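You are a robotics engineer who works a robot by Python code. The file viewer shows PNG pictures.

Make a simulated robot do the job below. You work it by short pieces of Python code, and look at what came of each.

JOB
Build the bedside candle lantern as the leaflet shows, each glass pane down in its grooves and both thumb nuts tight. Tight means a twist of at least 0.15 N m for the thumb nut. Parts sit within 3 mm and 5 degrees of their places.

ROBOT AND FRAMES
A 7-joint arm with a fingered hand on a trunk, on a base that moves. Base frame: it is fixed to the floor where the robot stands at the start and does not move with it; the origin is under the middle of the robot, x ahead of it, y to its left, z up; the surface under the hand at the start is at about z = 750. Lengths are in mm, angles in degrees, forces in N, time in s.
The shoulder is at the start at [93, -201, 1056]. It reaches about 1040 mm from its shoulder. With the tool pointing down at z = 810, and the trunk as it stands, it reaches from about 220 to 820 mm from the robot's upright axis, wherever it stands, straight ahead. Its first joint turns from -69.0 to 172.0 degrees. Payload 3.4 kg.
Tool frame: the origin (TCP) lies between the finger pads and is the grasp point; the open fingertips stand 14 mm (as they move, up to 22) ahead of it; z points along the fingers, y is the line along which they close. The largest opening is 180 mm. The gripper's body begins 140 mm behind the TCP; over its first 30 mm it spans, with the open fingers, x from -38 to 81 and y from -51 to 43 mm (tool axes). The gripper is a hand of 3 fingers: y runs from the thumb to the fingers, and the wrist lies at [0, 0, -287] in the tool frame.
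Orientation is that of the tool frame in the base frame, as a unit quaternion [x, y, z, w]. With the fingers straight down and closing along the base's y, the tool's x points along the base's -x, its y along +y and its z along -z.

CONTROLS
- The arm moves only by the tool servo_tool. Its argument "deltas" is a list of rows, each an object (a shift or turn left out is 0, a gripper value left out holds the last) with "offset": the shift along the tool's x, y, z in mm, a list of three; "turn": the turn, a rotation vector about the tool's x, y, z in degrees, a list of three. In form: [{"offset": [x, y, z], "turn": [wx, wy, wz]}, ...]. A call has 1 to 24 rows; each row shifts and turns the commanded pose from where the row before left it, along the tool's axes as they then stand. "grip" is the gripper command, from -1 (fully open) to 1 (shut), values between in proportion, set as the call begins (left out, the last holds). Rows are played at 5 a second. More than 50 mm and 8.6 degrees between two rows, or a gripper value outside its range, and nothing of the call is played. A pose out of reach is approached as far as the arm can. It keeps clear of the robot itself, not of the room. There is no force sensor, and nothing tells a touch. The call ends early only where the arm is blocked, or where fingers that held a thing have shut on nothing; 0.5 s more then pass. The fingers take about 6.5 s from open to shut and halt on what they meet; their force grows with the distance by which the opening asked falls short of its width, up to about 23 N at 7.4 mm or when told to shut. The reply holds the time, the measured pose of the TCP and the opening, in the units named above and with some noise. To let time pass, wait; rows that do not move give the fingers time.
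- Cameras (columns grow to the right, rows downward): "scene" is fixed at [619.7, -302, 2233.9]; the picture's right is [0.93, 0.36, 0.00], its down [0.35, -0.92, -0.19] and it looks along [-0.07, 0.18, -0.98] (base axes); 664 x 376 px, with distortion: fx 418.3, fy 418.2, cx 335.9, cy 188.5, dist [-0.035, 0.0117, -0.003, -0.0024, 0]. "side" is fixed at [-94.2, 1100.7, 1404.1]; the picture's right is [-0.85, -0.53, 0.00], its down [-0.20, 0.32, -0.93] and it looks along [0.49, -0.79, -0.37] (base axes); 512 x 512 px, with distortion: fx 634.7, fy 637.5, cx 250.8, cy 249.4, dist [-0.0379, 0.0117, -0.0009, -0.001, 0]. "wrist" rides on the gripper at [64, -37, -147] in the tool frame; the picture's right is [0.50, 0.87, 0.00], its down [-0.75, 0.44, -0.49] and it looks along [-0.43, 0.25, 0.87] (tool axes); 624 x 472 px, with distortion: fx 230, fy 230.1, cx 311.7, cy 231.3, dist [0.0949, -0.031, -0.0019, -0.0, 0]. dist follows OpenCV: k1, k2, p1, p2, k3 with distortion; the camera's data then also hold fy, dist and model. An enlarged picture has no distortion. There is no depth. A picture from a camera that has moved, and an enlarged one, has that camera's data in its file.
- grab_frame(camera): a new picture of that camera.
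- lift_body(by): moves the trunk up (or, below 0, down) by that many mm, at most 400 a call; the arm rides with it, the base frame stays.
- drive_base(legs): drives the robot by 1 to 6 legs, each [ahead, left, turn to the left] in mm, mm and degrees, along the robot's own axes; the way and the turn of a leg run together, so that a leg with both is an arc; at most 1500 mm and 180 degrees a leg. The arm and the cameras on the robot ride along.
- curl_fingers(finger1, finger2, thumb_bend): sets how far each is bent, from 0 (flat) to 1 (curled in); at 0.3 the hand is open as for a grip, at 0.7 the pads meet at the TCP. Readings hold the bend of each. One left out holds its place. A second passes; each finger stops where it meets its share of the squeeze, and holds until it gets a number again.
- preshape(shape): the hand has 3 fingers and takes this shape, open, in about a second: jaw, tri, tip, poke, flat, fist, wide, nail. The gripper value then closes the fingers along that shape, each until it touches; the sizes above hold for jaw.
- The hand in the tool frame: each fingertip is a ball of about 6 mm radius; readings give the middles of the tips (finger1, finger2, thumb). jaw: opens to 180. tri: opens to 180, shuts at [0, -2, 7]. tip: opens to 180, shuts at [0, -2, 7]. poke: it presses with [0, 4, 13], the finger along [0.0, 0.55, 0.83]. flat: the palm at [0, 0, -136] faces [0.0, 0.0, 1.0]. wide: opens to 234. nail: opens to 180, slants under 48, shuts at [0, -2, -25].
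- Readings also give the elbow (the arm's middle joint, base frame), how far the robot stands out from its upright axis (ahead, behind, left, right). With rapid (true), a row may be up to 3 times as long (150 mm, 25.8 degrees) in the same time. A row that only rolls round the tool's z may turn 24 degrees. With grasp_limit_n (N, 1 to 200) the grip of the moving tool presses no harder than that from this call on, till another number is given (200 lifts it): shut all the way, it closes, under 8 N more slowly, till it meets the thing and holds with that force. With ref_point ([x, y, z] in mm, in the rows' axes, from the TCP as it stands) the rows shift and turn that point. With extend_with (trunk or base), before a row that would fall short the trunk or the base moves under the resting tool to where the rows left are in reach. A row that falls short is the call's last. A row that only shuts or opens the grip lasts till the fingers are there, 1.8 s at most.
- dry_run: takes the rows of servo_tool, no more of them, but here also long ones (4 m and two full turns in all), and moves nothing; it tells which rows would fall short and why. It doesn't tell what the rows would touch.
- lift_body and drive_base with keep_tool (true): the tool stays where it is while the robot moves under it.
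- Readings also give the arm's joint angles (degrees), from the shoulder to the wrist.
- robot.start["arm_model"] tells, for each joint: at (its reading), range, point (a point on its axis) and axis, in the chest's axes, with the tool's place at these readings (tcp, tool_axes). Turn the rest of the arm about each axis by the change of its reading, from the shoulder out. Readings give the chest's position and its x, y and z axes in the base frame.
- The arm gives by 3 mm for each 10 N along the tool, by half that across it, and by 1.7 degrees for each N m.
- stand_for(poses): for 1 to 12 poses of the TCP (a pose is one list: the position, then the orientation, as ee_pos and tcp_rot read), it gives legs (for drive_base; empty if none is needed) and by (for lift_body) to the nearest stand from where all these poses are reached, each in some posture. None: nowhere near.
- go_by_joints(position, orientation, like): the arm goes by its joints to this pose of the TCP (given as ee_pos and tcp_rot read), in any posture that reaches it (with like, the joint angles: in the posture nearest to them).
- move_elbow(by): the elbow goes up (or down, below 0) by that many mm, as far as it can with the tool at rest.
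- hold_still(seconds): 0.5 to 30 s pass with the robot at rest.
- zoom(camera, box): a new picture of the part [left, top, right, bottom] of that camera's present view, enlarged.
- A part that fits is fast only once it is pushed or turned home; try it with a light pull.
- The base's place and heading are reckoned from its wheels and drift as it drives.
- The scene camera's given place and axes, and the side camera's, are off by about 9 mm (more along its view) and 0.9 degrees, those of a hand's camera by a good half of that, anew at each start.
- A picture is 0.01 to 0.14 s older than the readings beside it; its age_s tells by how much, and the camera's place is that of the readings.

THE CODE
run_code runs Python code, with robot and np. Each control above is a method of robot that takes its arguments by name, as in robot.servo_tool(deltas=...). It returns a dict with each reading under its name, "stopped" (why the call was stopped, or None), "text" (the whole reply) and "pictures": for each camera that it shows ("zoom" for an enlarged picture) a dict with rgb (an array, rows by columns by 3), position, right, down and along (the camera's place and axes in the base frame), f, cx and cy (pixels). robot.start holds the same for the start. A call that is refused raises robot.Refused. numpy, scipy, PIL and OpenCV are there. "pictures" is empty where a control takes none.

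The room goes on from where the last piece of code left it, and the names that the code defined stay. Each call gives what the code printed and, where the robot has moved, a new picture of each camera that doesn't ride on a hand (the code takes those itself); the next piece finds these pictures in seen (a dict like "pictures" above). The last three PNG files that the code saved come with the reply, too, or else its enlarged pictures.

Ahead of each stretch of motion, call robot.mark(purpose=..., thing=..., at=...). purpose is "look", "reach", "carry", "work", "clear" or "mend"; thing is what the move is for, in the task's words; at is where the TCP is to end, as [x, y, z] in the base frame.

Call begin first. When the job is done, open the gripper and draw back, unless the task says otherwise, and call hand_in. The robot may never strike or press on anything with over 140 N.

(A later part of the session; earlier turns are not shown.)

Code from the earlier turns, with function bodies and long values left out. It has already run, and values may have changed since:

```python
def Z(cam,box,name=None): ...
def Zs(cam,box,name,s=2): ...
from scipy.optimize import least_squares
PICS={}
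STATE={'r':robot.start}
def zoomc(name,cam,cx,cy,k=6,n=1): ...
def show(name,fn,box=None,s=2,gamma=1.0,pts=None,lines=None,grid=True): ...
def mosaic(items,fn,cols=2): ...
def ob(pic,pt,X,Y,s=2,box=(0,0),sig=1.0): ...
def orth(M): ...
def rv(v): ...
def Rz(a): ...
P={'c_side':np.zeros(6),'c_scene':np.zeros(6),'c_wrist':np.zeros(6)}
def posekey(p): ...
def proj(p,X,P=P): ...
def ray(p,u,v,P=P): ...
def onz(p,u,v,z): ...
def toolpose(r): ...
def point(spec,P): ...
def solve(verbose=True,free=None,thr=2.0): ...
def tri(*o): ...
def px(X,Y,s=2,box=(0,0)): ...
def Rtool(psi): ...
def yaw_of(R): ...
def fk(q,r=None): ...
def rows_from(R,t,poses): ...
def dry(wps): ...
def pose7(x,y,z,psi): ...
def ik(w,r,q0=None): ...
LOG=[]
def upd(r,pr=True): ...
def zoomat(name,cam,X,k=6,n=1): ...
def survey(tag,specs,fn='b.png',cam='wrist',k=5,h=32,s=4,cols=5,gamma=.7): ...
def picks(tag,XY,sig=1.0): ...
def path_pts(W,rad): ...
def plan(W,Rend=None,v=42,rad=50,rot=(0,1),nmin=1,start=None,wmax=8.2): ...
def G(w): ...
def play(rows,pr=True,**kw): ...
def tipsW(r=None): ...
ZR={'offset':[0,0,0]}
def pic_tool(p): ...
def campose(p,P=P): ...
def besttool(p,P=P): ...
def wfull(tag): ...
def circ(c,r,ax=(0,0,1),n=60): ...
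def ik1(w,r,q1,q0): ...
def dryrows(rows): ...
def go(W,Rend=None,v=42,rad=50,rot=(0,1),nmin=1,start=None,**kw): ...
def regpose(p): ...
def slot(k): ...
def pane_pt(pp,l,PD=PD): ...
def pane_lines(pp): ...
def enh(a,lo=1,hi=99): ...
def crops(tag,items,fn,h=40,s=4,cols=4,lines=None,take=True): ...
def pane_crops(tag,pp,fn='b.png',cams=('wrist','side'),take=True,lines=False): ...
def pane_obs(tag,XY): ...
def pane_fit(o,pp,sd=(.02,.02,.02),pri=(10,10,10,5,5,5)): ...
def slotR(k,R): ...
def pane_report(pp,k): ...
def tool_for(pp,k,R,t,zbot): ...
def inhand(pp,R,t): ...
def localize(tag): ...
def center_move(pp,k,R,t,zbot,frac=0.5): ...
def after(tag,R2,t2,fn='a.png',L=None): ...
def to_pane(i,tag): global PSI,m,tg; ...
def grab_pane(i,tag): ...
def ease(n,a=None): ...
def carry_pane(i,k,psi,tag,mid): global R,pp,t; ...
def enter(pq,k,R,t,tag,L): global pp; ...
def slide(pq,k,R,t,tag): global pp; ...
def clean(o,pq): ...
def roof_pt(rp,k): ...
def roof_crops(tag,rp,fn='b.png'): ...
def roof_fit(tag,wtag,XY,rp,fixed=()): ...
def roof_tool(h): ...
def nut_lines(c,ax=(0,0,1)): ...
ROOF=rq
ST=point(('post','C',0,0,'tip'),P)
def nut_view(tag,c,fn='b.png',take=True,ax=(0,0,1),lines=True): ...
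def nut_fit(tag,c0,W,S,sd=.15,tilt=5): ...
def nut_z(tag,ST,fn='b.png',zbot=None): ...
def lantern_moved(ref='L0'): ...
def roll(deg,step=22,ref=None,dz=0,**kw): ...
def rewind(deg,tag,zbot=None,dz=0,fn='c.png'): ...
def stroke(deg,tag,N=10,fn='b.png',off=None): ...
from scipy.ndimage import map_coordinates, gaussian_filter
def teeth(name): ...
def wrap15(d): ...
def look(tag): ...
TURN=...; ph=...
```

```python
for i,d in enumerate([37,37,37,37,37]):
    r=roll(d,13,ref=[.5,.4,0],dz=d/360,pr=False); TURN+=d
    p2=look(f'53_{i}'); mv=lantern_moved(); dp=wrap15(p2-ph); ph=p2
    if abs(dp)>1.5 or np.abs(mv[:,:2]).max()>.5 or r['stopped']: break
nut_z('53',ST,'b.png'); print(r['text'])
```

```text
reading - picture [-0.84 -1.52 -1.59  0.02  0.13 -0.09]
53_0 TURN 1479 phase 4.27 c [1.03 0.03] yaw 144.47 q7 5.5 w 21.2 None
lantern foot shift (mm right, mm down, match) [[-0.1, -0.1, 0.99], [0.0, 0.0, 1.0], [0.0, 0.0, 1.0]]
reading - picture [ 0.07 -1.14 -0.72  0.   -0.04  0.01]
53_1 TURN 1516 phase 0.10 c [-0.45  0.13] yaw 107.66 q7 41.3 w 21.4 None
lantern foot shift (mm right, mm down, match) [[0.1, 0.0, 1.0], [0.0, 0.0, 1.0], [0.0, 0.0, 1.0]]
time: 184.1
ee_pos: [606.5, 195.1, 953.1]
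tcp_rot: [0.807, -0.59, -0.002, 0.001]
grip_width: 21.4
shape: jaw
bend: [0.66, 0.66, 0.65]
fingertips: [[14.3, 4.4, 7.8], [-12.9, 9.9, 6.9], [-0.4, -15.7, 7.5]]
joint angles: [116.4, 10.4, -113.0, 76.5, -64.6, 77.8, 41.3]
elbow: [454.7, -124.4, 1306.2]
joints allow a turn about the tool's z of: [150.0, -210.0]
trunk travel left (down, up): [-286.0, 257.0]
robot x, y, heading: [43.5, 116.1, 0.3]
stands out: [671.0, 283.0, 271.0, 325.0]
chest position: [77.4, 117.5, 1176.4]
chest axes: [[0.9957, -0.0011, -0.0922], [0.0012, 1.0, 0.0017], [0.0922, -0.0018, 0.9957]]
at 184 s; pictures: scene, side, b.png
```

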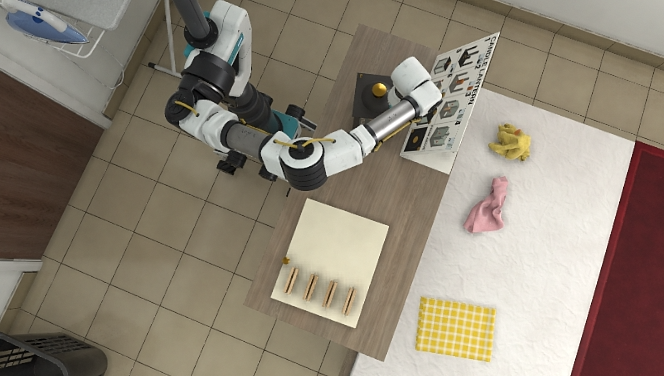

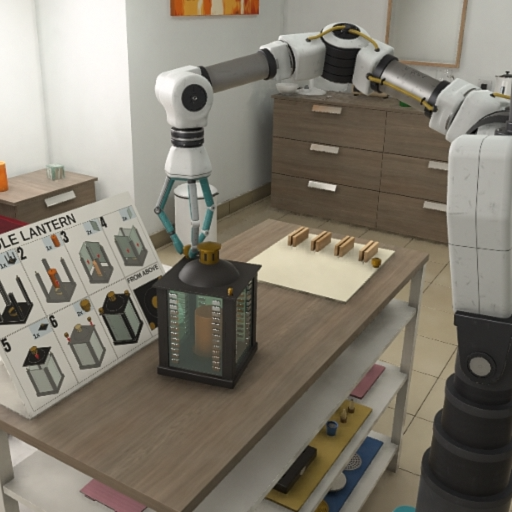

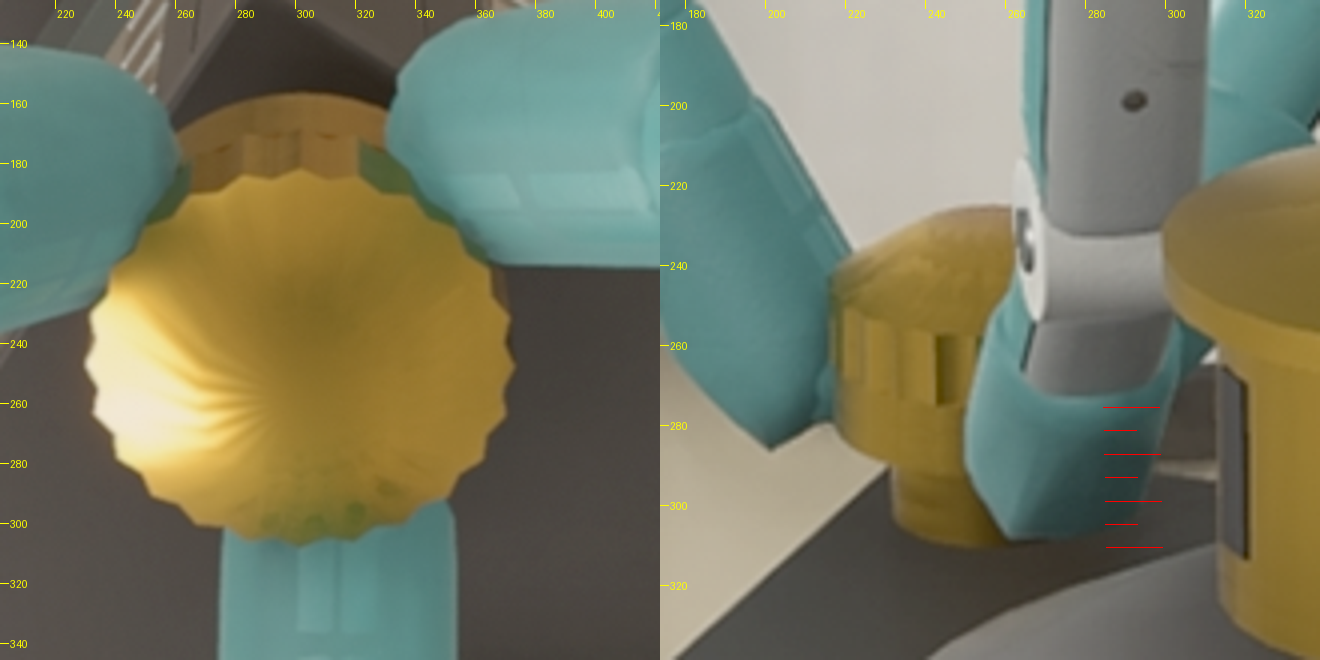

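```python
def tighten(tag,steps,N):
    global ph,TURN
    for i,d in enumerate(steps):
        y0=yaw_of(toolpose(STATE['r'])[0])
        r=roll(d,4,ref=[0,0,0],pr=False,grip=1,grasp_limit_n=N); TURN+=d
        p2=look(f'{tag}_{i}'); mv=lantern_moved(); dy=(y0-yaw_of(toolpose(r)[0])+180)%360-180
        lag=(ph-p2+3)%15-3; ph=p2; print('   hand %.2f lag %.2f nut turned %.2f'%(dy,lag,dy-lag),r['fingertips'])
        if np.abs(mv[:,:2]).max()>.5 or r['stopped'] or dy-lag<1: break
tighten('54',[8,8,8],16)
nut_z('54',ST,'b.png')
```

```text
reading - picture [-0.29 -1.53 -0.37  0.01 -0.02  0.02]
54_0 TURN 1524 phase 0.09 c [-1.06  0.37] yaw 99.82 q7 48.9 w 21.0 None
lantern foot shift (mm right, mm down, match) [[0.1, 0.0, 1.0], [0.0, 0.0, 1.0], [0.0, 0.0, 1.0]]
   hand 7.84 lag 0.01 nut turned 7.83 [[14.3, 4.9, 6.2], [-13.0, 8.6, 6.5], [0.7, -14.8, 5.9]]
reading - picture [-0.57 -1.44 -0.63  0.04  0.07  0.06]
54_1 TURN 1532 phase -0.05 c [-1.25  0.56] yaw 91.94 q7 56.4 w 20.9 None
lantern foot shift (mm right, mm down, match) [[0.0, -0.19, 0.99], [-0.1, 0.1, 0.99], [0.29, 0.1, 1.0]]
   hand 7.87 lag 0.14 nut turned 7.73 [[12.7, 6.0, 6.2], [-14.4, 8.8, 7.6], [0.7, -14.8, 5.9]]
reading - picture [-1.12 -1.4  -1.73 -0.   -0.04 -0.07]
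54_2 TURN 1540 phase -1.39 c [-1.38  0.62] yaw 83.92 q7 64.3 w 21.0 None
lantern foot shift (mm right, mm down, match) [[0.0, -0.19, 0.99], [-0.1, 0.1, 0.99], [0.29, 0.1, 1.0]]
   hand 8.02 lag 1.34 nut turned 6.68 [[12.7, 6.0, 6.2], [-14.0, 7.7, 7.1], [0.7, -14.8, 5.9]]
at 187 s; pictures: scene, side, b.png
```

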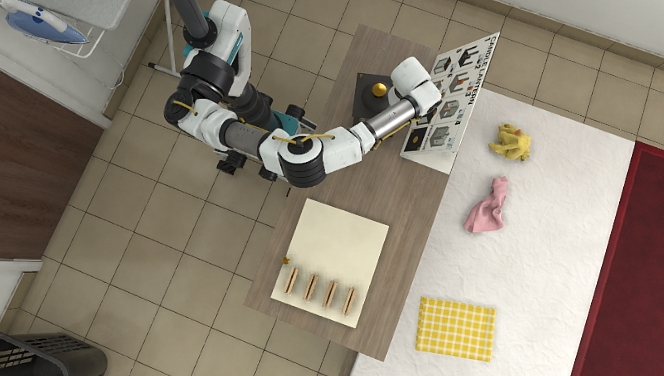

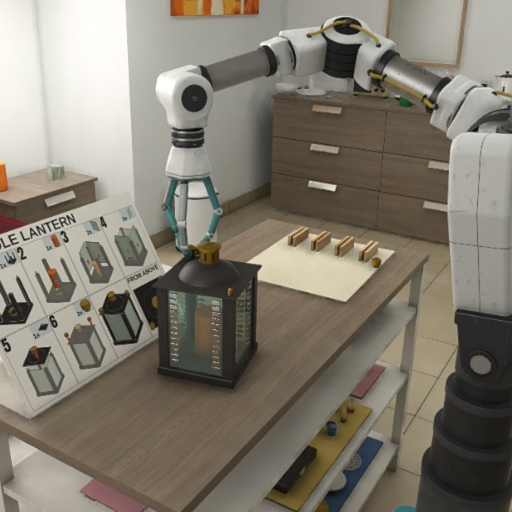

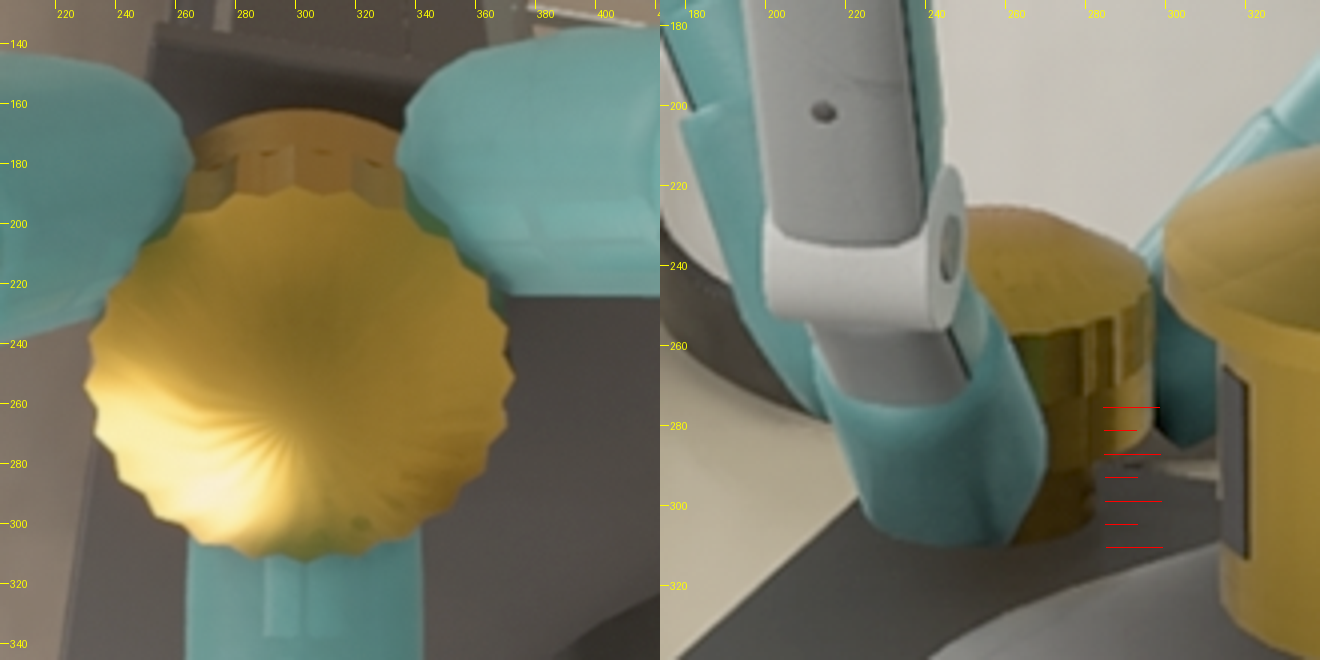

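```python
for n_ in ['y51','y52_0','y53_0','y53_1','y54_0','y54_1','y54_2']: print(n_,teeth(n_))
crops('q55',[(c,k,roof_pt(ROOF,k)) for c in('side','scene') for k in('R1','R2','R3','H2')],'c.png',h=30,s=5)
mosaic([(n_,dict(box=[215,215,305,320],s=5,gamma=.6,lines=[proj(n_,nut_lines(ST+[0,0,-12.05+19.6])[2])[::1]])) for n_ in('z50','z52','z53','z54')],'a.png',2)
show('w54_2','b.png',gamma=.7)
```

```text
y51 (np.float64(5.993902575457604), np.float64(0.19973478622584517), array([0.56, 1.33]), np.float64(12.2782380997015))
y52_0 (np.float64(3.459309410912761), np.float64(0.20914102145816726), array([1.32, 0.93]), np.float64(12.316036465679485))
y53_0 (np.float64(4.273457931766707), np.float64(0.21913806946013256), array([1.03, 0.03]), np.float64(12.342365831882203))
y53_1 (np.float64(0.09798081679126525), np.float64(0.2252699607223686), array([-0.45,  0.13]), np.float64(12.4513578230904))
y54_0 (np.float64(0.08934797214000074), np.float64(0.22911318327681485), array([-1.06,  0.37]), np.float64(12.49302742087453))
y54_1 (np.float64(-0.05018843993323029), np.float64(0.22815841063001996), array([-1.25,  0.56]), np.float64(12.478618909813276))
y54_2 (np.float64(-1.3896266165282432), np.float64(0.2181430039695806), array([-1.38,  0.62]), np.float64(12.458550531449538))
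at 187 s; pictures: c.png, a.png, b.png
```

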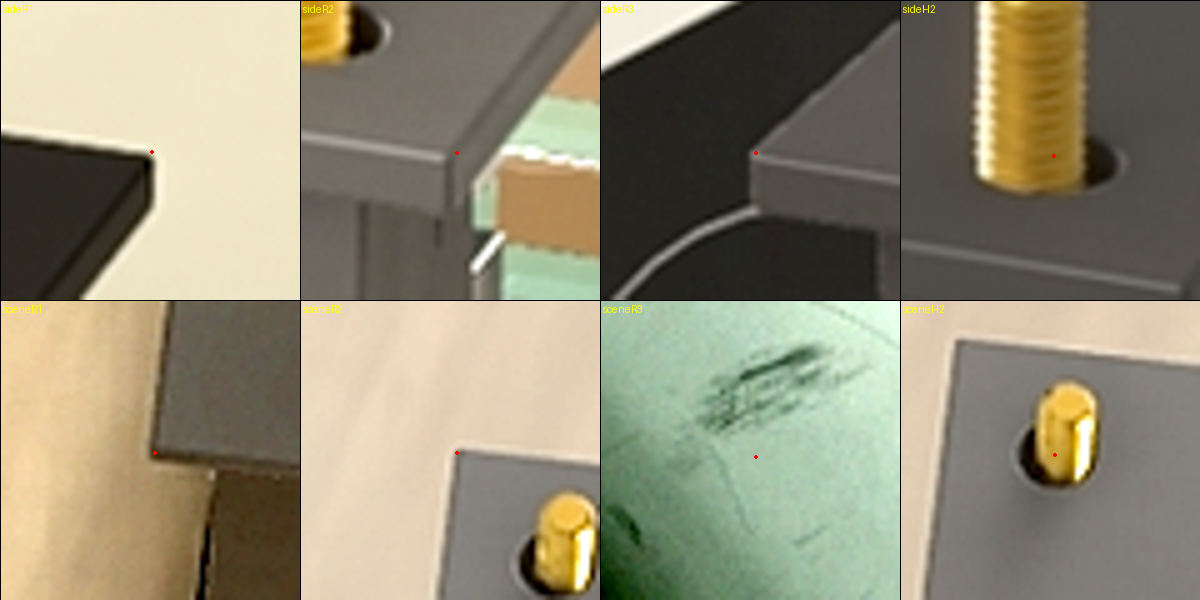

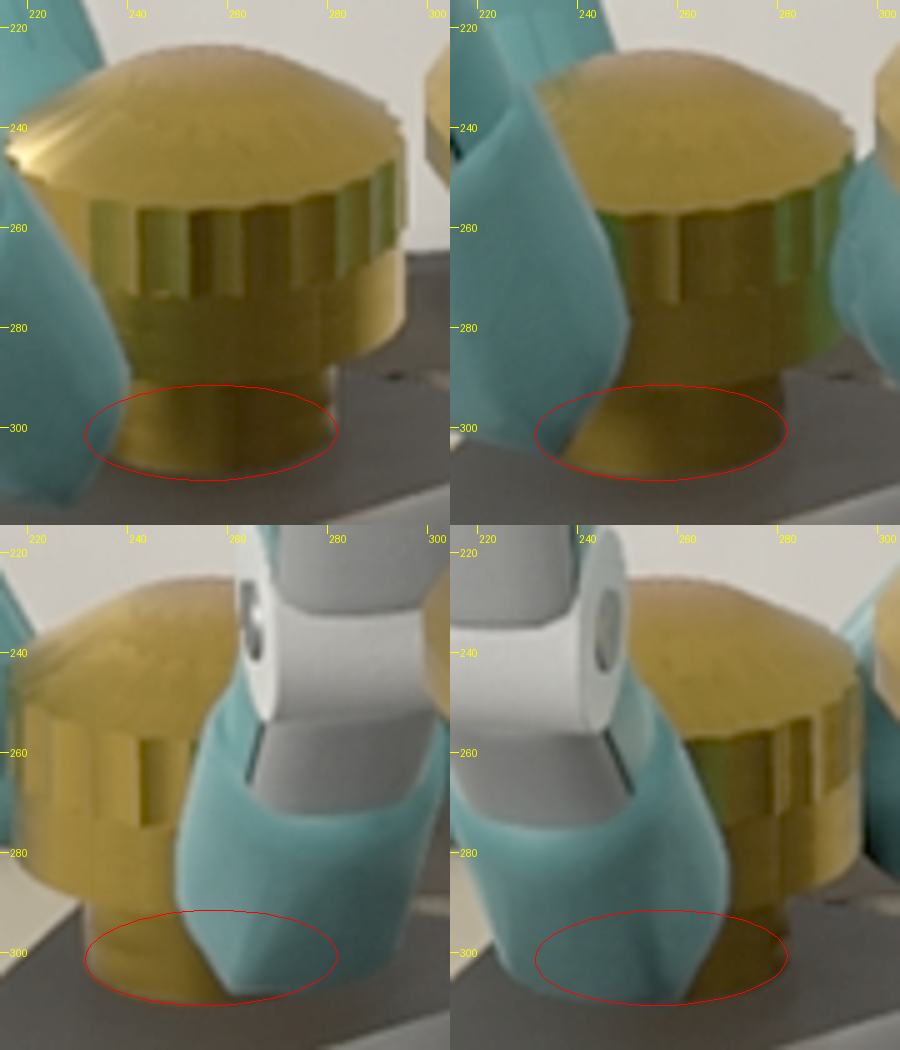

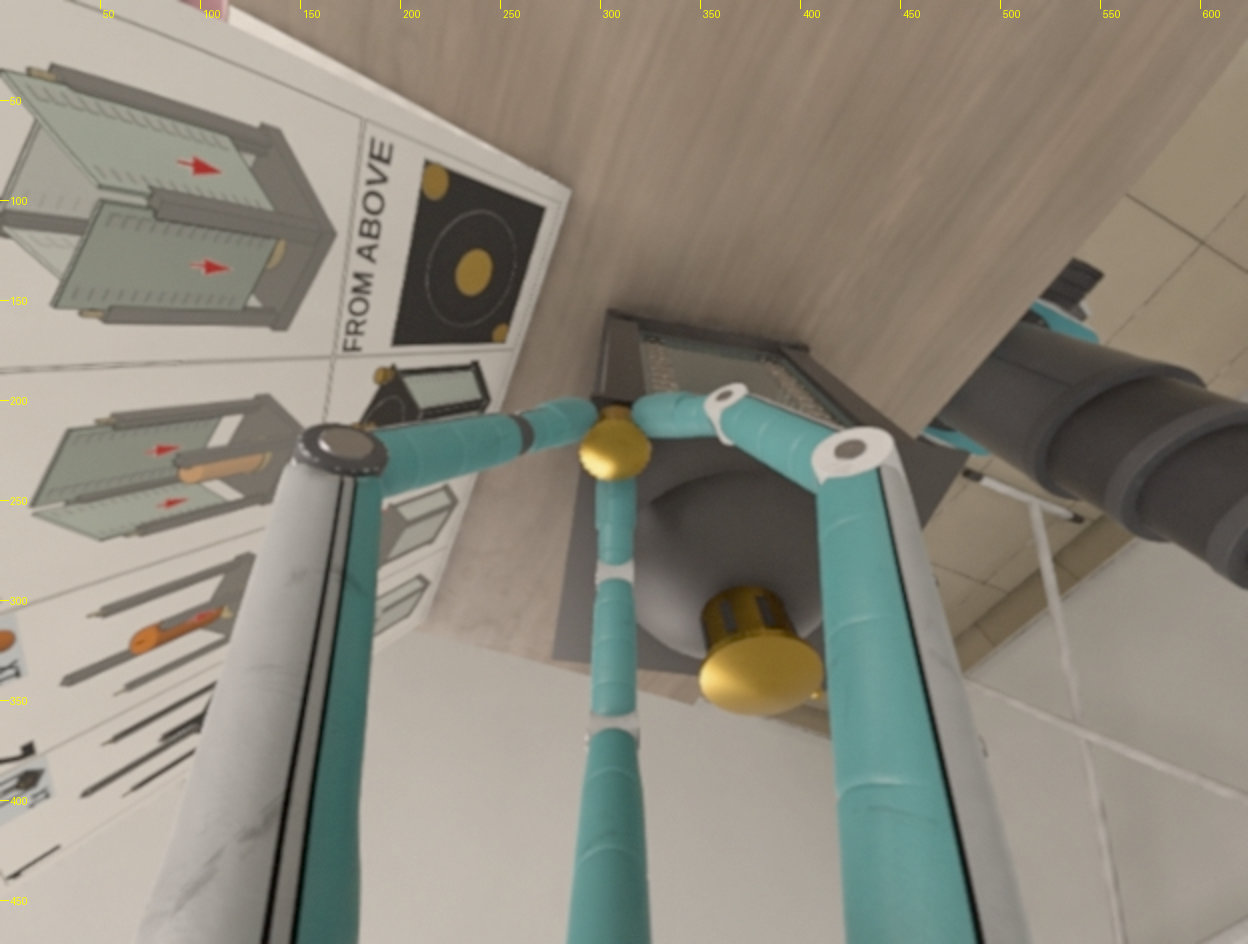

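```python
def tighten(tag,steps,N,c0=np.array([.6,.8]),stop=1.5):
    global ph,TURN,cc
    for i,d in enumerate(steps):
        y0=yaw_of(toolpose(STATE['r'])[0]); e=np.clip(.7*(cc-c0),-1.5,1.5); e=e*(np.linalg.norm(e)>.45)
        n=max(2,int(np.ceil(d/6)))
        r=play([{'offset':[float(e[0]/n),float(e[1]/n),0],'turn':[0,0,d/n]}]*n,pr=False,grip=1,grasp_limit_n=N); TURN+=d
        p2=look(f'{tag}_{i}'); cc=teeth(f'y{tag}_{i}')[2]; mv=lantern_moved(); dy=(y0-yaw_of(toolpose(r)[0])+180)%360-180
        lag=(ph-p2+3)%15-3; ph=p2; print('   hand %.2f lag %.2f nut turned %.2f'%(dy,lag,dy-lag),r['fingertips'])
        if np.abs(mv[:,:2]).max()>.8 or r['stopped'] or dy-lag<stop: break
cc=teeth('y54_2')[2]
tighten('55',[11]*7,16,stop=5)
nut_z('55',ST,'b.png')
```

```text
reading - picture [-1.29 -2.71 -0.9  -0.14  0.05  0.09]
55_0 TURN 1551 phase -6.89 c [-0.82  0.93] yaw 73.17 q7 74.8 w 21.0 None
lantern foot shift (mm right, mm down, match) [[0.0, -0.19, 0.99], [-0.1, 0.1, 0.99], [0.29, 0.1, 1.0]]
   hand 10.76 lag 5.50 nut turned 5.26 [[14.3, 4.4, 7.2], [-14.0, 7.7, 7.1], [0.7, -14.8, 5.9]]
STOPPED time: 189.4
ee_pos: [605.1, 198.8, 958.0]
tcp_rot: [-0.508, 0.861, 0.003, -0.001]
grip_width: 2.2
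shape: jaw
bend: [0.74, 0.73, 0.76]
fingertips: [[-11.0, 7.7, 1.1], [-1.9, -12.9, 1.5], [0.0, 4.3, 1.9]]
joint angles: [119.4, 8.7, -117.9, 76.1, -59.5, 74.9, 86.0]
elbow: [445.8, -113.1, 1321.6]
joints allow a turn about the tool's z of: [100.0, -260.0]
trunk travel left (down, up): [-287.0, 256.0]
robot x, y, heading: [43.4, 116.2, 0.3]
stands out: [669.0, 283.0, 271.0, 316.0]
chest position: [74.0, 116.0, 1179.8]
chest axes: [[0.9962, -0.001, -0.0875], [0.0012, 1.0, 0.002], [0.0875, -0.0021, 0.9962]]
stopped in row 2: the held thing left the tool; the commanded pose is now the measured one
reading - picture [ 1.45 -0.79 -1.54 -0.01 -0.18 -0.01]
55_1 TURN 1562 phase -2.40 c [0.04 2.53] yaw 61.08 q7 86.0 w 2.2 stopped in row 2: the held thing left the tool; the commanded pose is now the measured one
lantern foot shift (mm right, mm down, match) [[2.76, -5.32, 0.44], [0.38, -0.57, 0.84], [-7.03, -5.32, 0.58]]
   hand 12.08 lag 10.52 nut turned 1.57 [[-11.0, 7.7, 1.1], [-1.9, -12.9, 1.5], [0.0, 4.3, 1.9]]
at 189 s; pictures: scene, side, b.png
```

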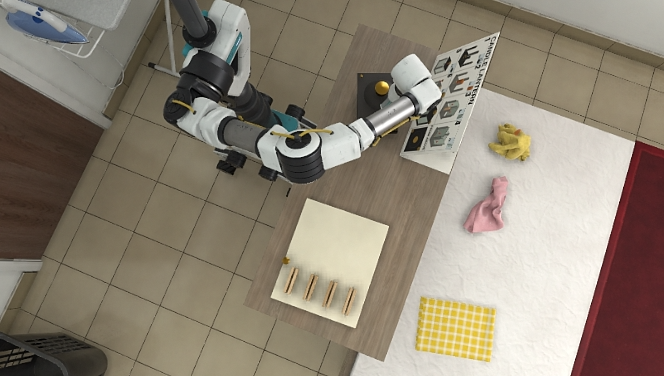

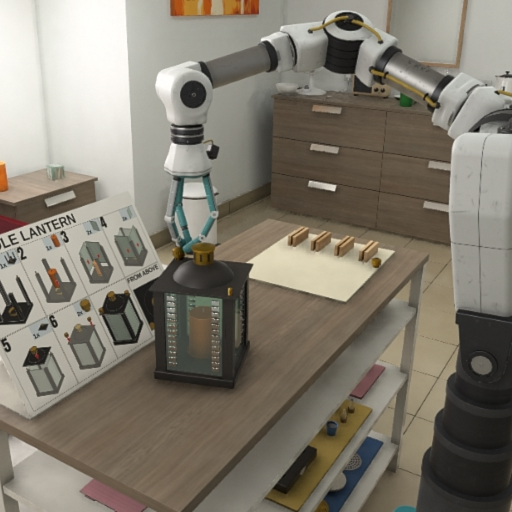

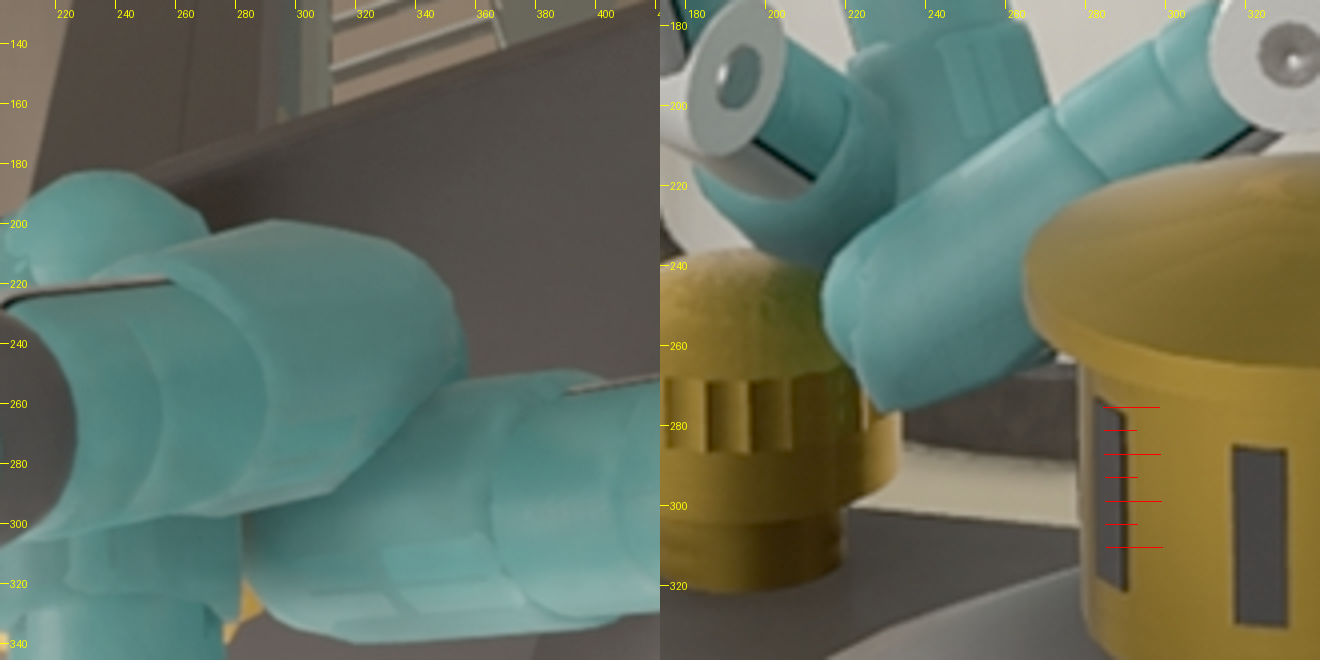

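```python
zoomat('s56','side',np.r_[P['base'][:2]+[8,8],880],2.7,4); show('s56','a.png',gamma=.7)
show('w55_1','b.png',gamma=.7)
zoomat('t56','scene',np.r_[P['base'][:2],860],4.5,3); show('t56','c.png',gamma=.7)
```

```text
at 189 s; pictures: a.png, b.png, c.png
```

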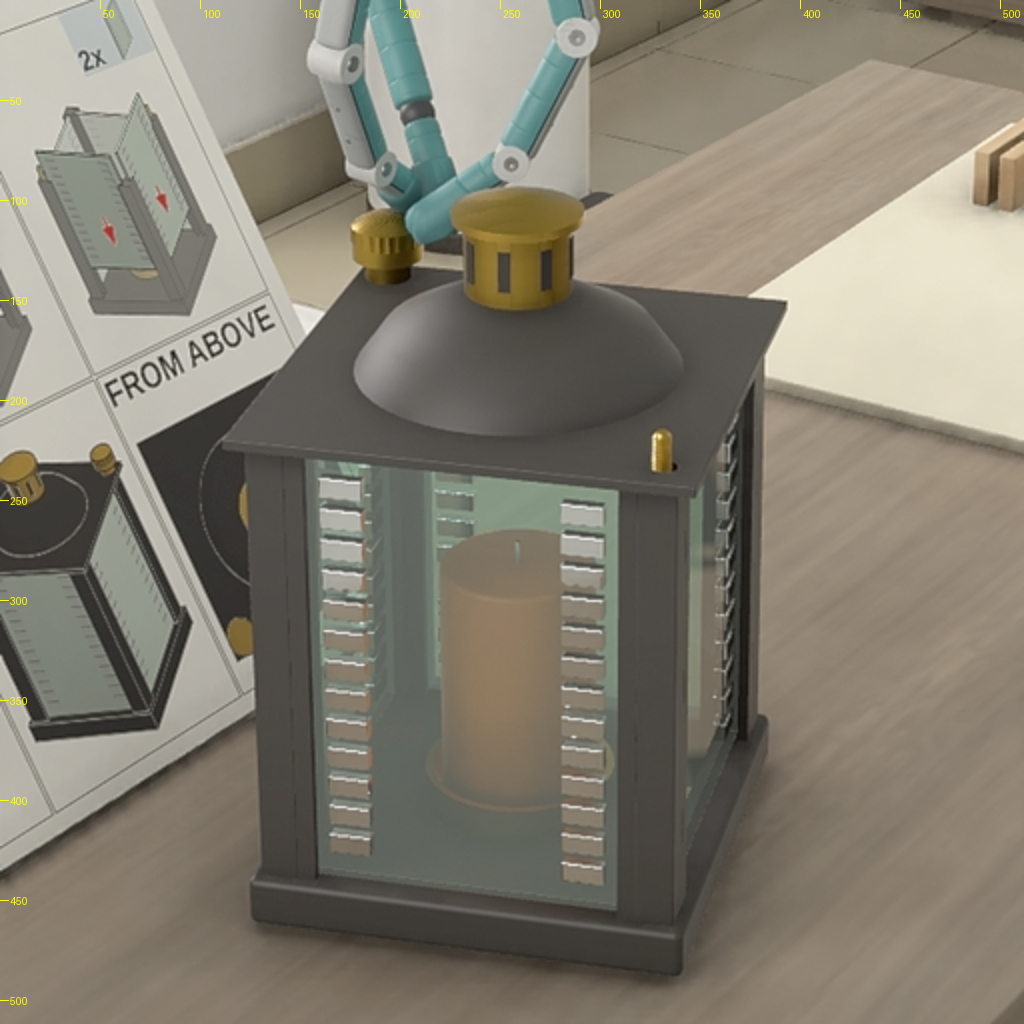

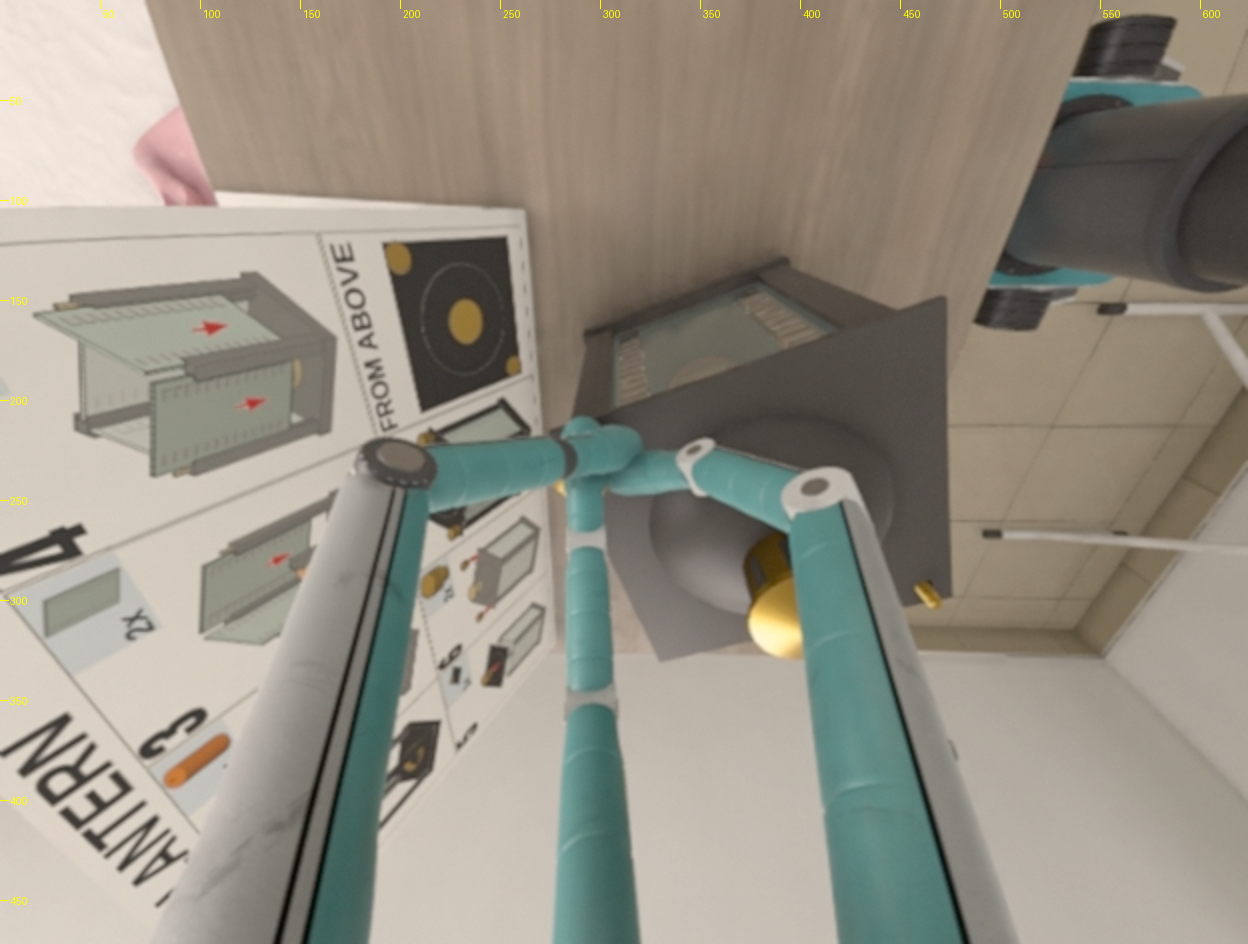

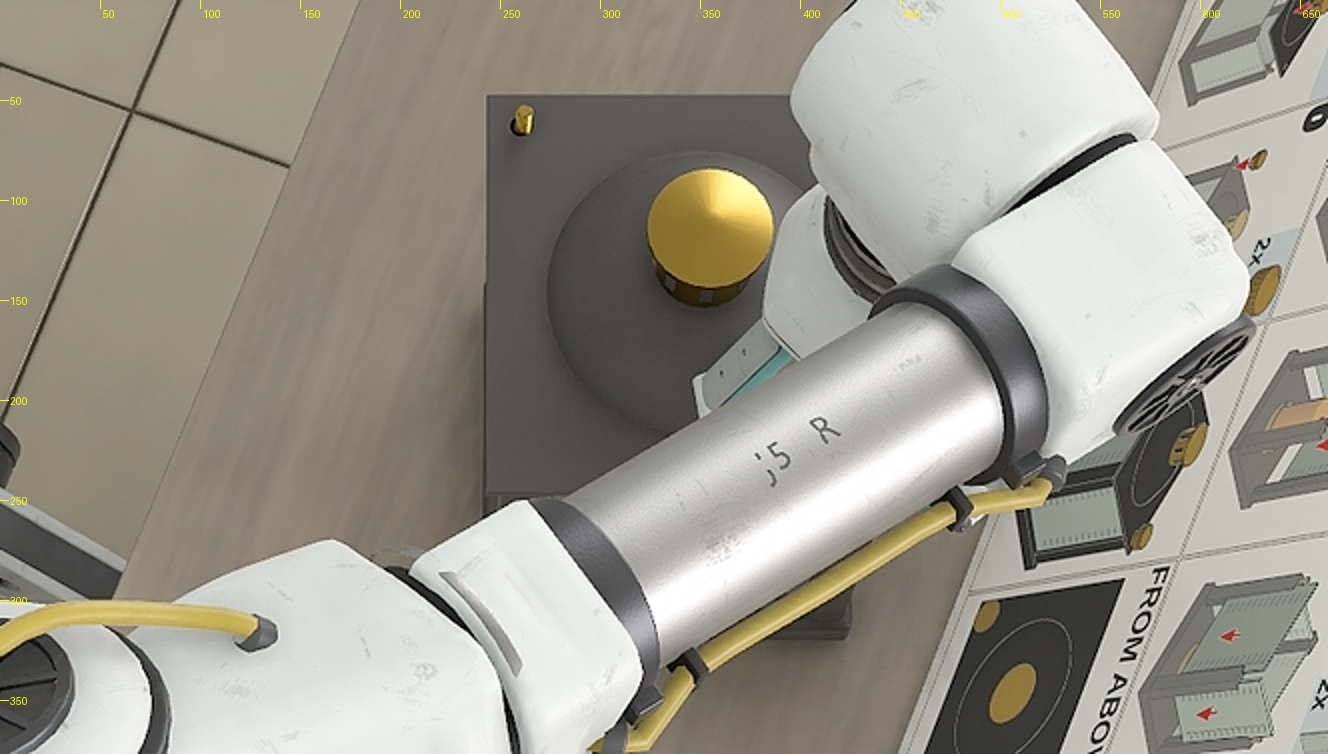

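```python
import inspect
wfull('w57'); zoomc('y57','wrist',310,221,3,3); zoomat('z57','side',np.array([612,207,950.]),6,4); zoomat('t57','scene',np.array([530,245,935.]),4,4)
mosaic([('w57',dict(s=1.3,gamma=.7)),('y57',dict(s=1.3,gamma=.7))],'a.png')
mosaic([('z57',dict(s=1.5,gamma=.7)),('t57',dict(s=1.3,gamma=.7))],'b.png')
```

```text
reading - picture [ 1.45 -0.79 -1.54 -0.01 -0.18 -0.01]
at 189 s; pictures: a.png, b.png
```

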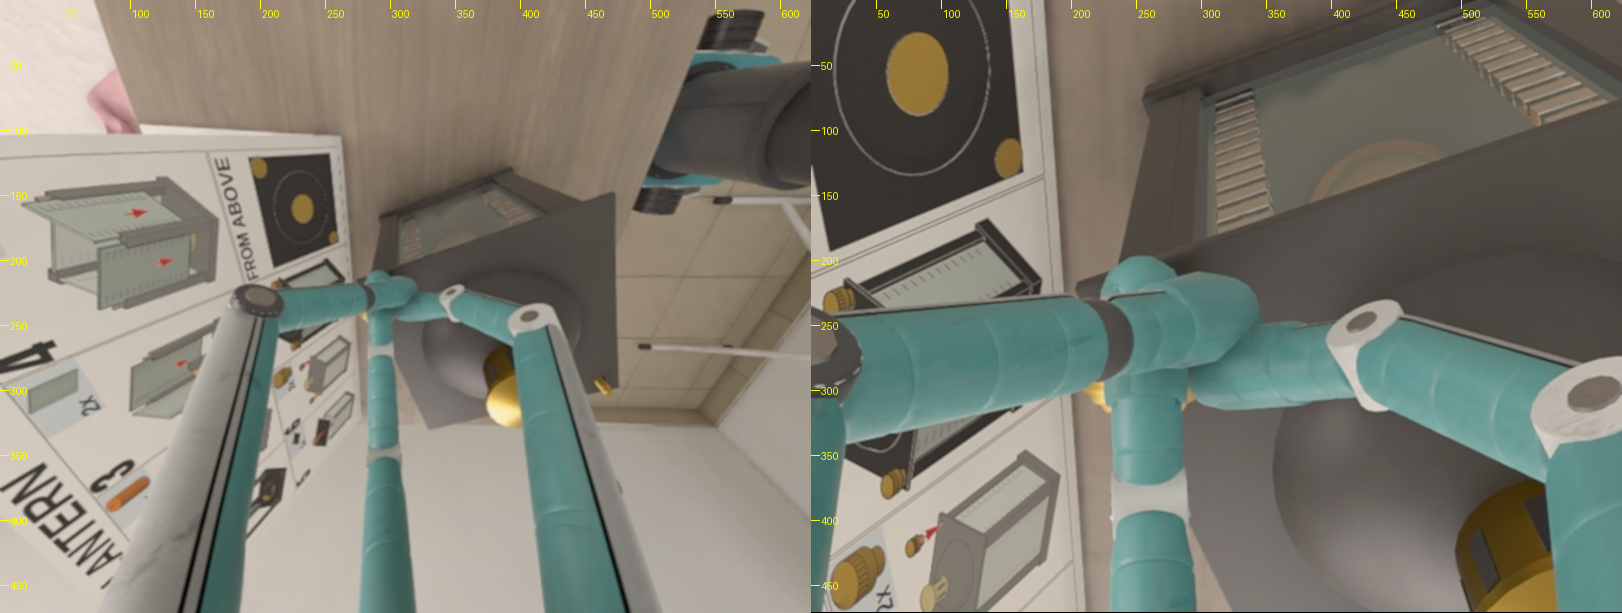

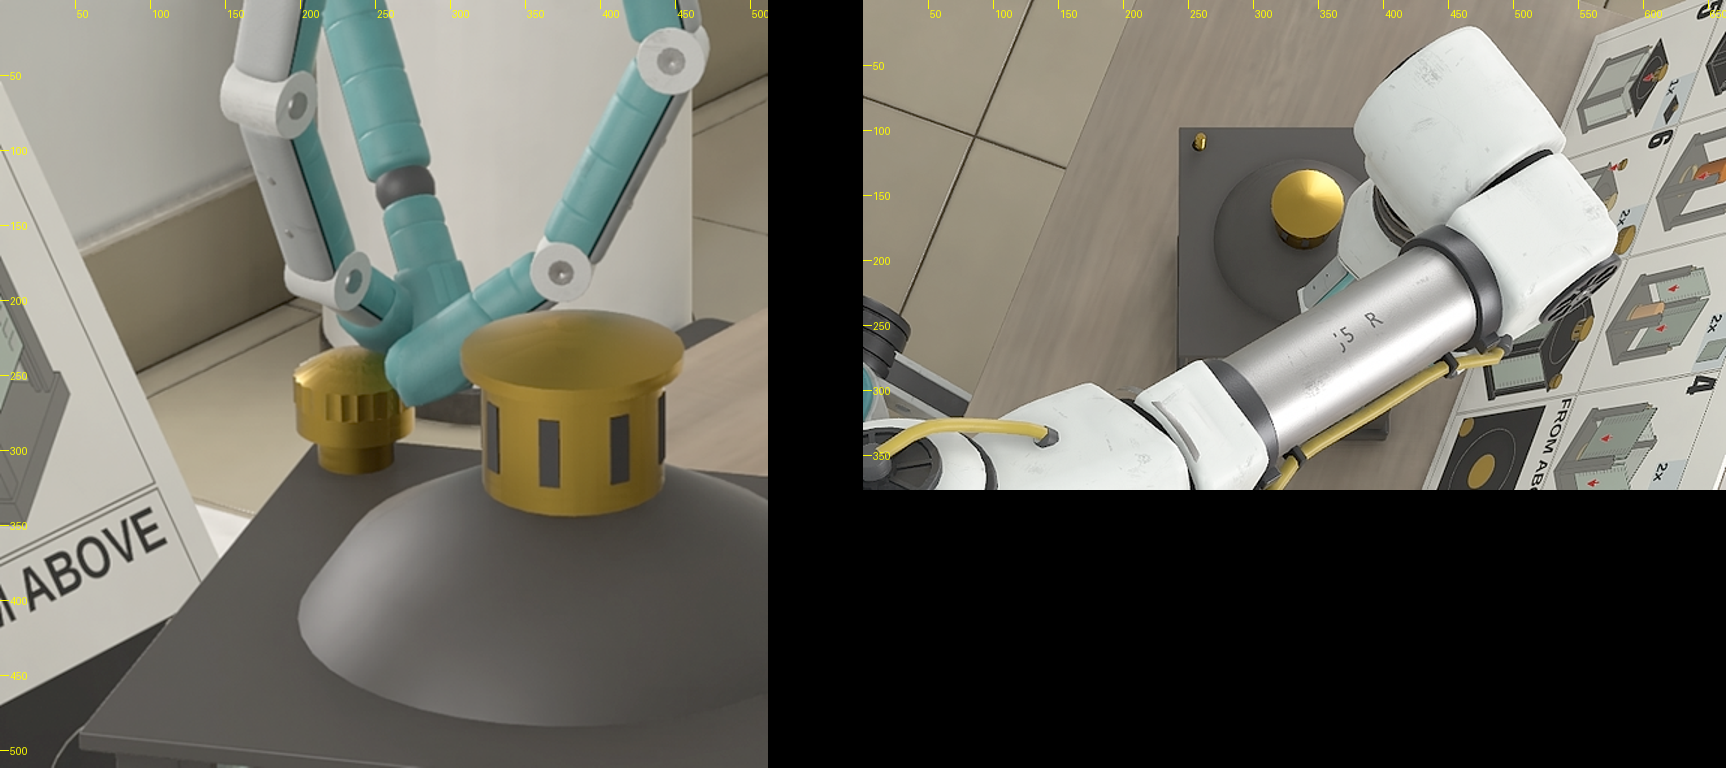

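```python
for r in LOG[-16:]:
    R,t=toolpose(r); print(r['time'],t,'yaw %.2f'%yaw_of(R),'q7',r['joint angles'][6],'w',r['grip_width'],r['bend'],r['fingertips'],r['stopped'])
print(LOG[-2]['text'])
print(robot.start['arm_model'])
print([k for k in PICS if k.startswith('y')][-16:])
```

```text
164.1 [606.  194.6 955.4] yaw -21.56 q7 162.6 w 20.2 [0.65, 0.66, 0.66] [[13.8, 9.2, 7.8], [-14.3, 7.9, 7.1], [-0.1, -15.3, 7.3]] None
165.3 [604.6 193.9 956.1] yaw -21.32 q7 162.5 w 34.7 [0.62, 0.62, 0.62] [[21.0, 12.2, 8.1], [-20.4, 11.9, 6.8], [0.3, -24.0, 6.8]] None
168.6 [604.6 194.4 956. ] yaw -51.34 q7 -156.6 w 35.3 [0.62, 0.62, 0.62] [[21.4, 12.3, 7.2], [-20.4, 11.9, 6.8], [0.3, -24.0, 6.8]] None
170.3 [605.3 194.  956.1] yaw -51.44 q7 -156.4 w 21.3 [0.65, 0.65, 0.65] [[15.2, 7.5, 7.6], [-14.0, 9.0, 7.6], [0.2, -15.3, 6.8]] None
173.8 [606.2 194.8 953.8] yaw -21.32 q7 163.1 w 19.8 [0.65, 0.66, 0.66] [[13.5, 8.1, 7.2], [-14.1, 7.8, 8.1], [0.2, -15.3, 6.8]] None
174.9 [606.6 194.4 954.1] yaw -21.20 q7 163.0 w 34.3 [0.62, 0.62, 0.62] [[20.8, 12.2, 7.5], [-20.1, 11.5, 6.6], [0.2, -23.1, 7.2]] None
178.3 [606.2 194.  953.5] yaw -51.34 q7 -156.8 w 34.4 [0.62, 0.62, 0.62] [[20.8, 12.2, 7.5], [-20.8, 12.0, 7.5], [0.2, -23.1, 7.2]] None
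180.1 [604.4 193.1 954.1] yaw -51.44 q7 -156.4 w 22.1 [0.66, 0.65, 0.65] [[13.7, 8.8, 6.9], [-14.9, 9.3, 6.9], [0.4, -15.1, 5.8]] None
181.9 [604.4 196.2 953.1] yaw -178.74 q7 -30.6 w 21.6 [0.65, 0.66, 0.65] [[14.5, 7.9, 6.7], [-13.5, 9.0, 6.7], [0.4, -15.1, 5.8]] None
182.9 [606.3 195.4 953.5] yaw 144.47 q7 5.5 w 21.2 [0.66, 0.66, 0.65] [[14.6, 6.7, 7.7], [-13.9, 8.0, 7.4], [-0.4, -15.7, 7.5]] None
184.1 [606.5 195.1 953.1] yaw 107.66 q7 41.3 w 21.4 [0.66, 0.66, 0.65] [[14.3, 4.4, 7.8], [-12.9, 9.9, 6.9], [-0.4, -15.7, 7.5]] None
184.9 [606.6 194.8 952.7] yaw 99.82 q7 48.9 w 21.0 [0.67, 0.66, 0.65] [[14.3, 4.9, 6.2], [-13.0, 8.6, 6.5], [0.7, -14.8, 5.9]] None
185.9 [606.4 192.7 951.8] yaw 91.94 q7 56.4 w 20.9 [0.67, 0.66, 0.65] [[12.7, 6.0, 6.2], [-14.4, 8.8, 7.6], [0.7, -14.8, 5.9]] None
186.8 [606.2 192.6 951.7] yaw 83.92 q7 64.3 w 21.0 [0.67, 0.66, 0.65] [[12.7, 6.0, 6.2], [-14.0, 7.7, 7.1], [0.7, -14.8, 5.9]] None
187.8 [606.4 193.  951.7] yaw 73.17 q7 74.8 w 21.0 [0.66, 0.66, 0.65] [[14.3, 4.4, 7.2], [-14.0, 7.7, 7.1], [0.7, -14.8, 5.9]] None
189.4 [605.1 198.8 958. ] yaw 61.08 q7 86.0 w 2.2 [0.74, 0.73, 0.76] [[-11.0, 7.7, 1.1], [-1.9, -12.9, 1.5], [0.0, 4.3, 1.9]] stopped in row 2: the held thing left the tool; the commanded pose is now the measured one
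time: 187.8
ee_pos: [606.4, 193.0, 951.7]
tcp_rot: [-0.596, 0.803, -0.001, -0.002]
grip_width: 21.0
shape: jaw
bend: [0.66, 0.66, 0.65]
fingertips: [[14.3, 4.4, 7.2], [-14.0, 7.7, 7.1], [0.7, -14.8, 5.9]]
joint angles: [118.5, 9.0, -117.2, 76.4, -61.3, 75.3, 74.8]
elbow: [446.8, -114.3, 1319.2]
joints allow a turn about the tool's z of: [110.0, -250.0]
trunk travel left (down, up): [-286.0, 257.0]
robot x, y, heading: [43.5, 116.1, 0.3]
stands out: [671.0, 283.0, 271.0, 319.0]
chest position: [75.6, 115.1, 1181.0]
chest axes: [[0.996, -0.001, -0.0891], [0.0013, 1.0, 0.0029], [0.0891, -0.003, 0.996]]
{'at': [131.18, 51.99, -78.95, 106.25, -63.05, 115.16, 151.95], 'range': [[-66.0, 170.0], [-23.0, 147.0], [-147.0, 147.0], [2.0, 144.0], [-164.0, 164.0], [-115.0, 115.0], [-172.0, 172.0]], 'point': [[15.5, -121.3, 0.4], [15.4, -196.2, 0.7], [68.6, -287.0, 48.1], [207.4, -479.4, 179.7], [260.5, -407.0, 256.4], [278.0, -181.9, 365.0], [291.8, -182.4, 311.7]], 'axis': [[-0.0011, -1.0, 0.0044], [0.6614, -0.004, -0.75], [0.461, -0.7866, 0.4108], [-0.7625, -0.1144, 0.6368], [0.3068, 0.8026, 0.5115], [-0.8533, 0.47, -0.2258], [0.2512, -0.0088, -0.9679]], 'slides': [False, False, False, False, False, False, False], 'tcp': [350.1, -184.4, 87.0], 'tool_axes': [[-0.9679, -0.0002, -0.2512], [0.002, 1.0, -0.0086], [0.2512, -0.0088, -0.9679]]}
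['y49', 'y50', 'y51', 'y52_0', 'y52', 'y53_0', 'y53_1', 'y53', 'y54_0', 'y54_1', 'y54_2', 'y54', 'y55_0', 'y55_1', 'y55', 'y57']
at 189 s; pictures: none, as the robot has not moved
```

```python
import linecache
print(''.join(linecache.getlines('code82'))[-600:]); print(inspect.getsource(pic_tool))
def avgpose(tags):
    ys=[];ts=[];zs=[]
    for n in tags:
        if n not in PICS: continue
        p=PICS[n]
        for q in p.get('all',[p]):
            q=dict(q); q['cam']='wrist'; R,t=pic_tool(q); ys.append(yaw_of(R)); ts.append(t); zs.append(np.degrees(R[:2,2]))
    return np.array(ys),np.array(ts),np.array(zs)
cum=0
for tag,d in [('50',0),('51',0),('52_0',127),('53_0',37),('53_1',37),('54_0',8),('54_1',8),('54_2',8),('55_0',11),('55_1',11),('57',0)]:
    cum+=d; ys,ts,zs=avgpose(['w'+tag,'y'+tag,'bg'+tag]); st=PICS['y'+tag]['state']
    print(tag,((ys+cum+180)%360-180).round(2)[:3],'reading %.2f'%((yaw_of(toolpose(st)[0])+cum+180)%360-180),ts.mean(0),zs.mean(0),np.round(teeth('y'+tag)[0],2),teeth('y'+tag)[2])
mosaic([('y'+n_,dict(box=[182,106,442,366],s=2,gamma=.7)) for n_ in('51','52_0','53_0','53_1','54_0','54_1','54_2','55_0')],'a.png',4)
```

```text
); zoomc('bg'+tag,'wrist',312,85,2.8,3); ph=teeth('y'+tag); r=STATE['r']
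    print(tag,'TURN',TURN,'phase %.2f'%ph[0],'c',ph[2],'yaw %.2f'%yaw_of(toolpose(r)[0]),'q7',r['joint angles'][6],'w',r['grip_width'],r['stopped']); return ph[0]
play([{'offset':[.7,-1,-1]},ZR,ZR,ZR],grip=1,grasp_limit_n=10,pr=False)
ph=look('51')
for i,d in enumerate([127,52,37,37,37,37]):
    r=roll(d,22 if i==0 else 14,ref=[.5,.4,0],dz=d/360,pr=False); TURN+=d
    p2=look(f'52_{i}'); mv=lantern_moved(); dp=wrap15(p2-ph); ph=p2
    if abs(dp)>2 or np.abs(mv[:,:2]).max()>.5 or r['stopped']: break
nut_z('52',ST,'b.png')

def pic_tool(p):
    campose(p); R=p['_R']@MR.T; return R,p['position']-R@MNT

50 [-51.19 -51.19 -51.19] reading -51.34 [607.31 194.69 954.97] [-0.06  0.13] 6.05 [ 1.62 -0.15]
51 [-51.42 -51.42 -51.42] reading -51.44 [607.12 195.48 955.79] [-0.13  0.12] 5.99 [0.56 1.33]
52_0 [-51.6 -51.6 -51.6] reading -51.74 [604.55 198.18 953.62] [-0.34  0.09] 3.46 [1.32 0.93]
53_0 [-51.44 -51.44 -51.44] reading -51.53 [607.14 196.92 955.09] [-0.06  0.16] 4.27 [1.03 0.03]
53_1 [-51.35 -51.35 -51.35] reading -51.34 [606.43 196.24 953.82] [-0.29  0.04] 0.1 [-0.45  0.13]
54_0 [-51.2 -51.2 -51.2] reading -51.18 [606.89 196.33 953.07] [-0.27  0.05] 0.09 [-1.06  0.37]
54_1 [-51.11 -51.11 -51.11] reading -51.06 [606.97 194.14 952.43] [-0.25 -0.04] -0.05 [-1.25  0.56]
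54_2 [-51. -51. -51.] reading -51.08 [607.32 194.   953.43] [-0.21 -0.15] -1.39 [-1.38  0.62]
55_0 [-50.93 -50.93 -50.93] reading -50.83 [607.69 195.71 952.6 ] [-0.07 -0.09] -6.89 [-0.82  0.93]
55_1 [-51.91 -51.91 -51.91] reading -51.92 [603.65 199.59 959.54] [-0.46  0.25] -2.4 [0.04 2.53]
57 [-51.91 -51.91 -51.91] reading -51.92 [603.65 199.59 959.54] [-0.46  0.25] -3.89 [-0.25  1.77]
at 189 s; pictures: none, as the robot has not moved
```

```python
o=[('s56','R3',px(224,441)),('s56','R2',px(694,487)),('s56','R1',px(787,301)),('t56','R2',px(487,95)),('t56','R1',px(485,492))]
def mvroof(x,rp): return Rz(x[2])@rp[0],rp[1]+[x[0],x[1],0]
s=least_squares(lambda x:np.concatenate([proj(n_,roof_pt(mvroof(x,ROOF),k))-uv for n_,k,uv in o]),[5,8,6.]); print(s.x,s.fun)
RF1=mvroof(s.x,ROOF); STn=roof_pt(RF1,'H4')+Rz(s.x[2])@(ST-roof_pt(ROOF,'H4')); print(STn)
A0=point(('post','A',0,0,'tip'),P); An=RF1[1]+Rz(s.x[2])@(A0-ROOF[1]); print(A0,An)
crops('q57',[('side',k,roof_pt(RF1,k)) for k in('R1','R2','R3')]+[('side','A',An),('scene','R2',roof_pt(RF1,'R2')),('scene','A',An)]+[('wrist',k,roof_pt(RF1,k)) for k in('R1','R2','R3','R4')]+[('wrist','A',An)],'a.png',h=30,s=5)
```

```text
[5.51 9.37 6.56] [-0.42 -0.84  0.81  0.62  0.4  -0.    0.21  0.08  0.65 -0.3 ]
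[616.18 213.55 946.57]
[450.03 287.22 946.57] [450.72 287.47 946.57]
at 189 s; pictures: a.png
```

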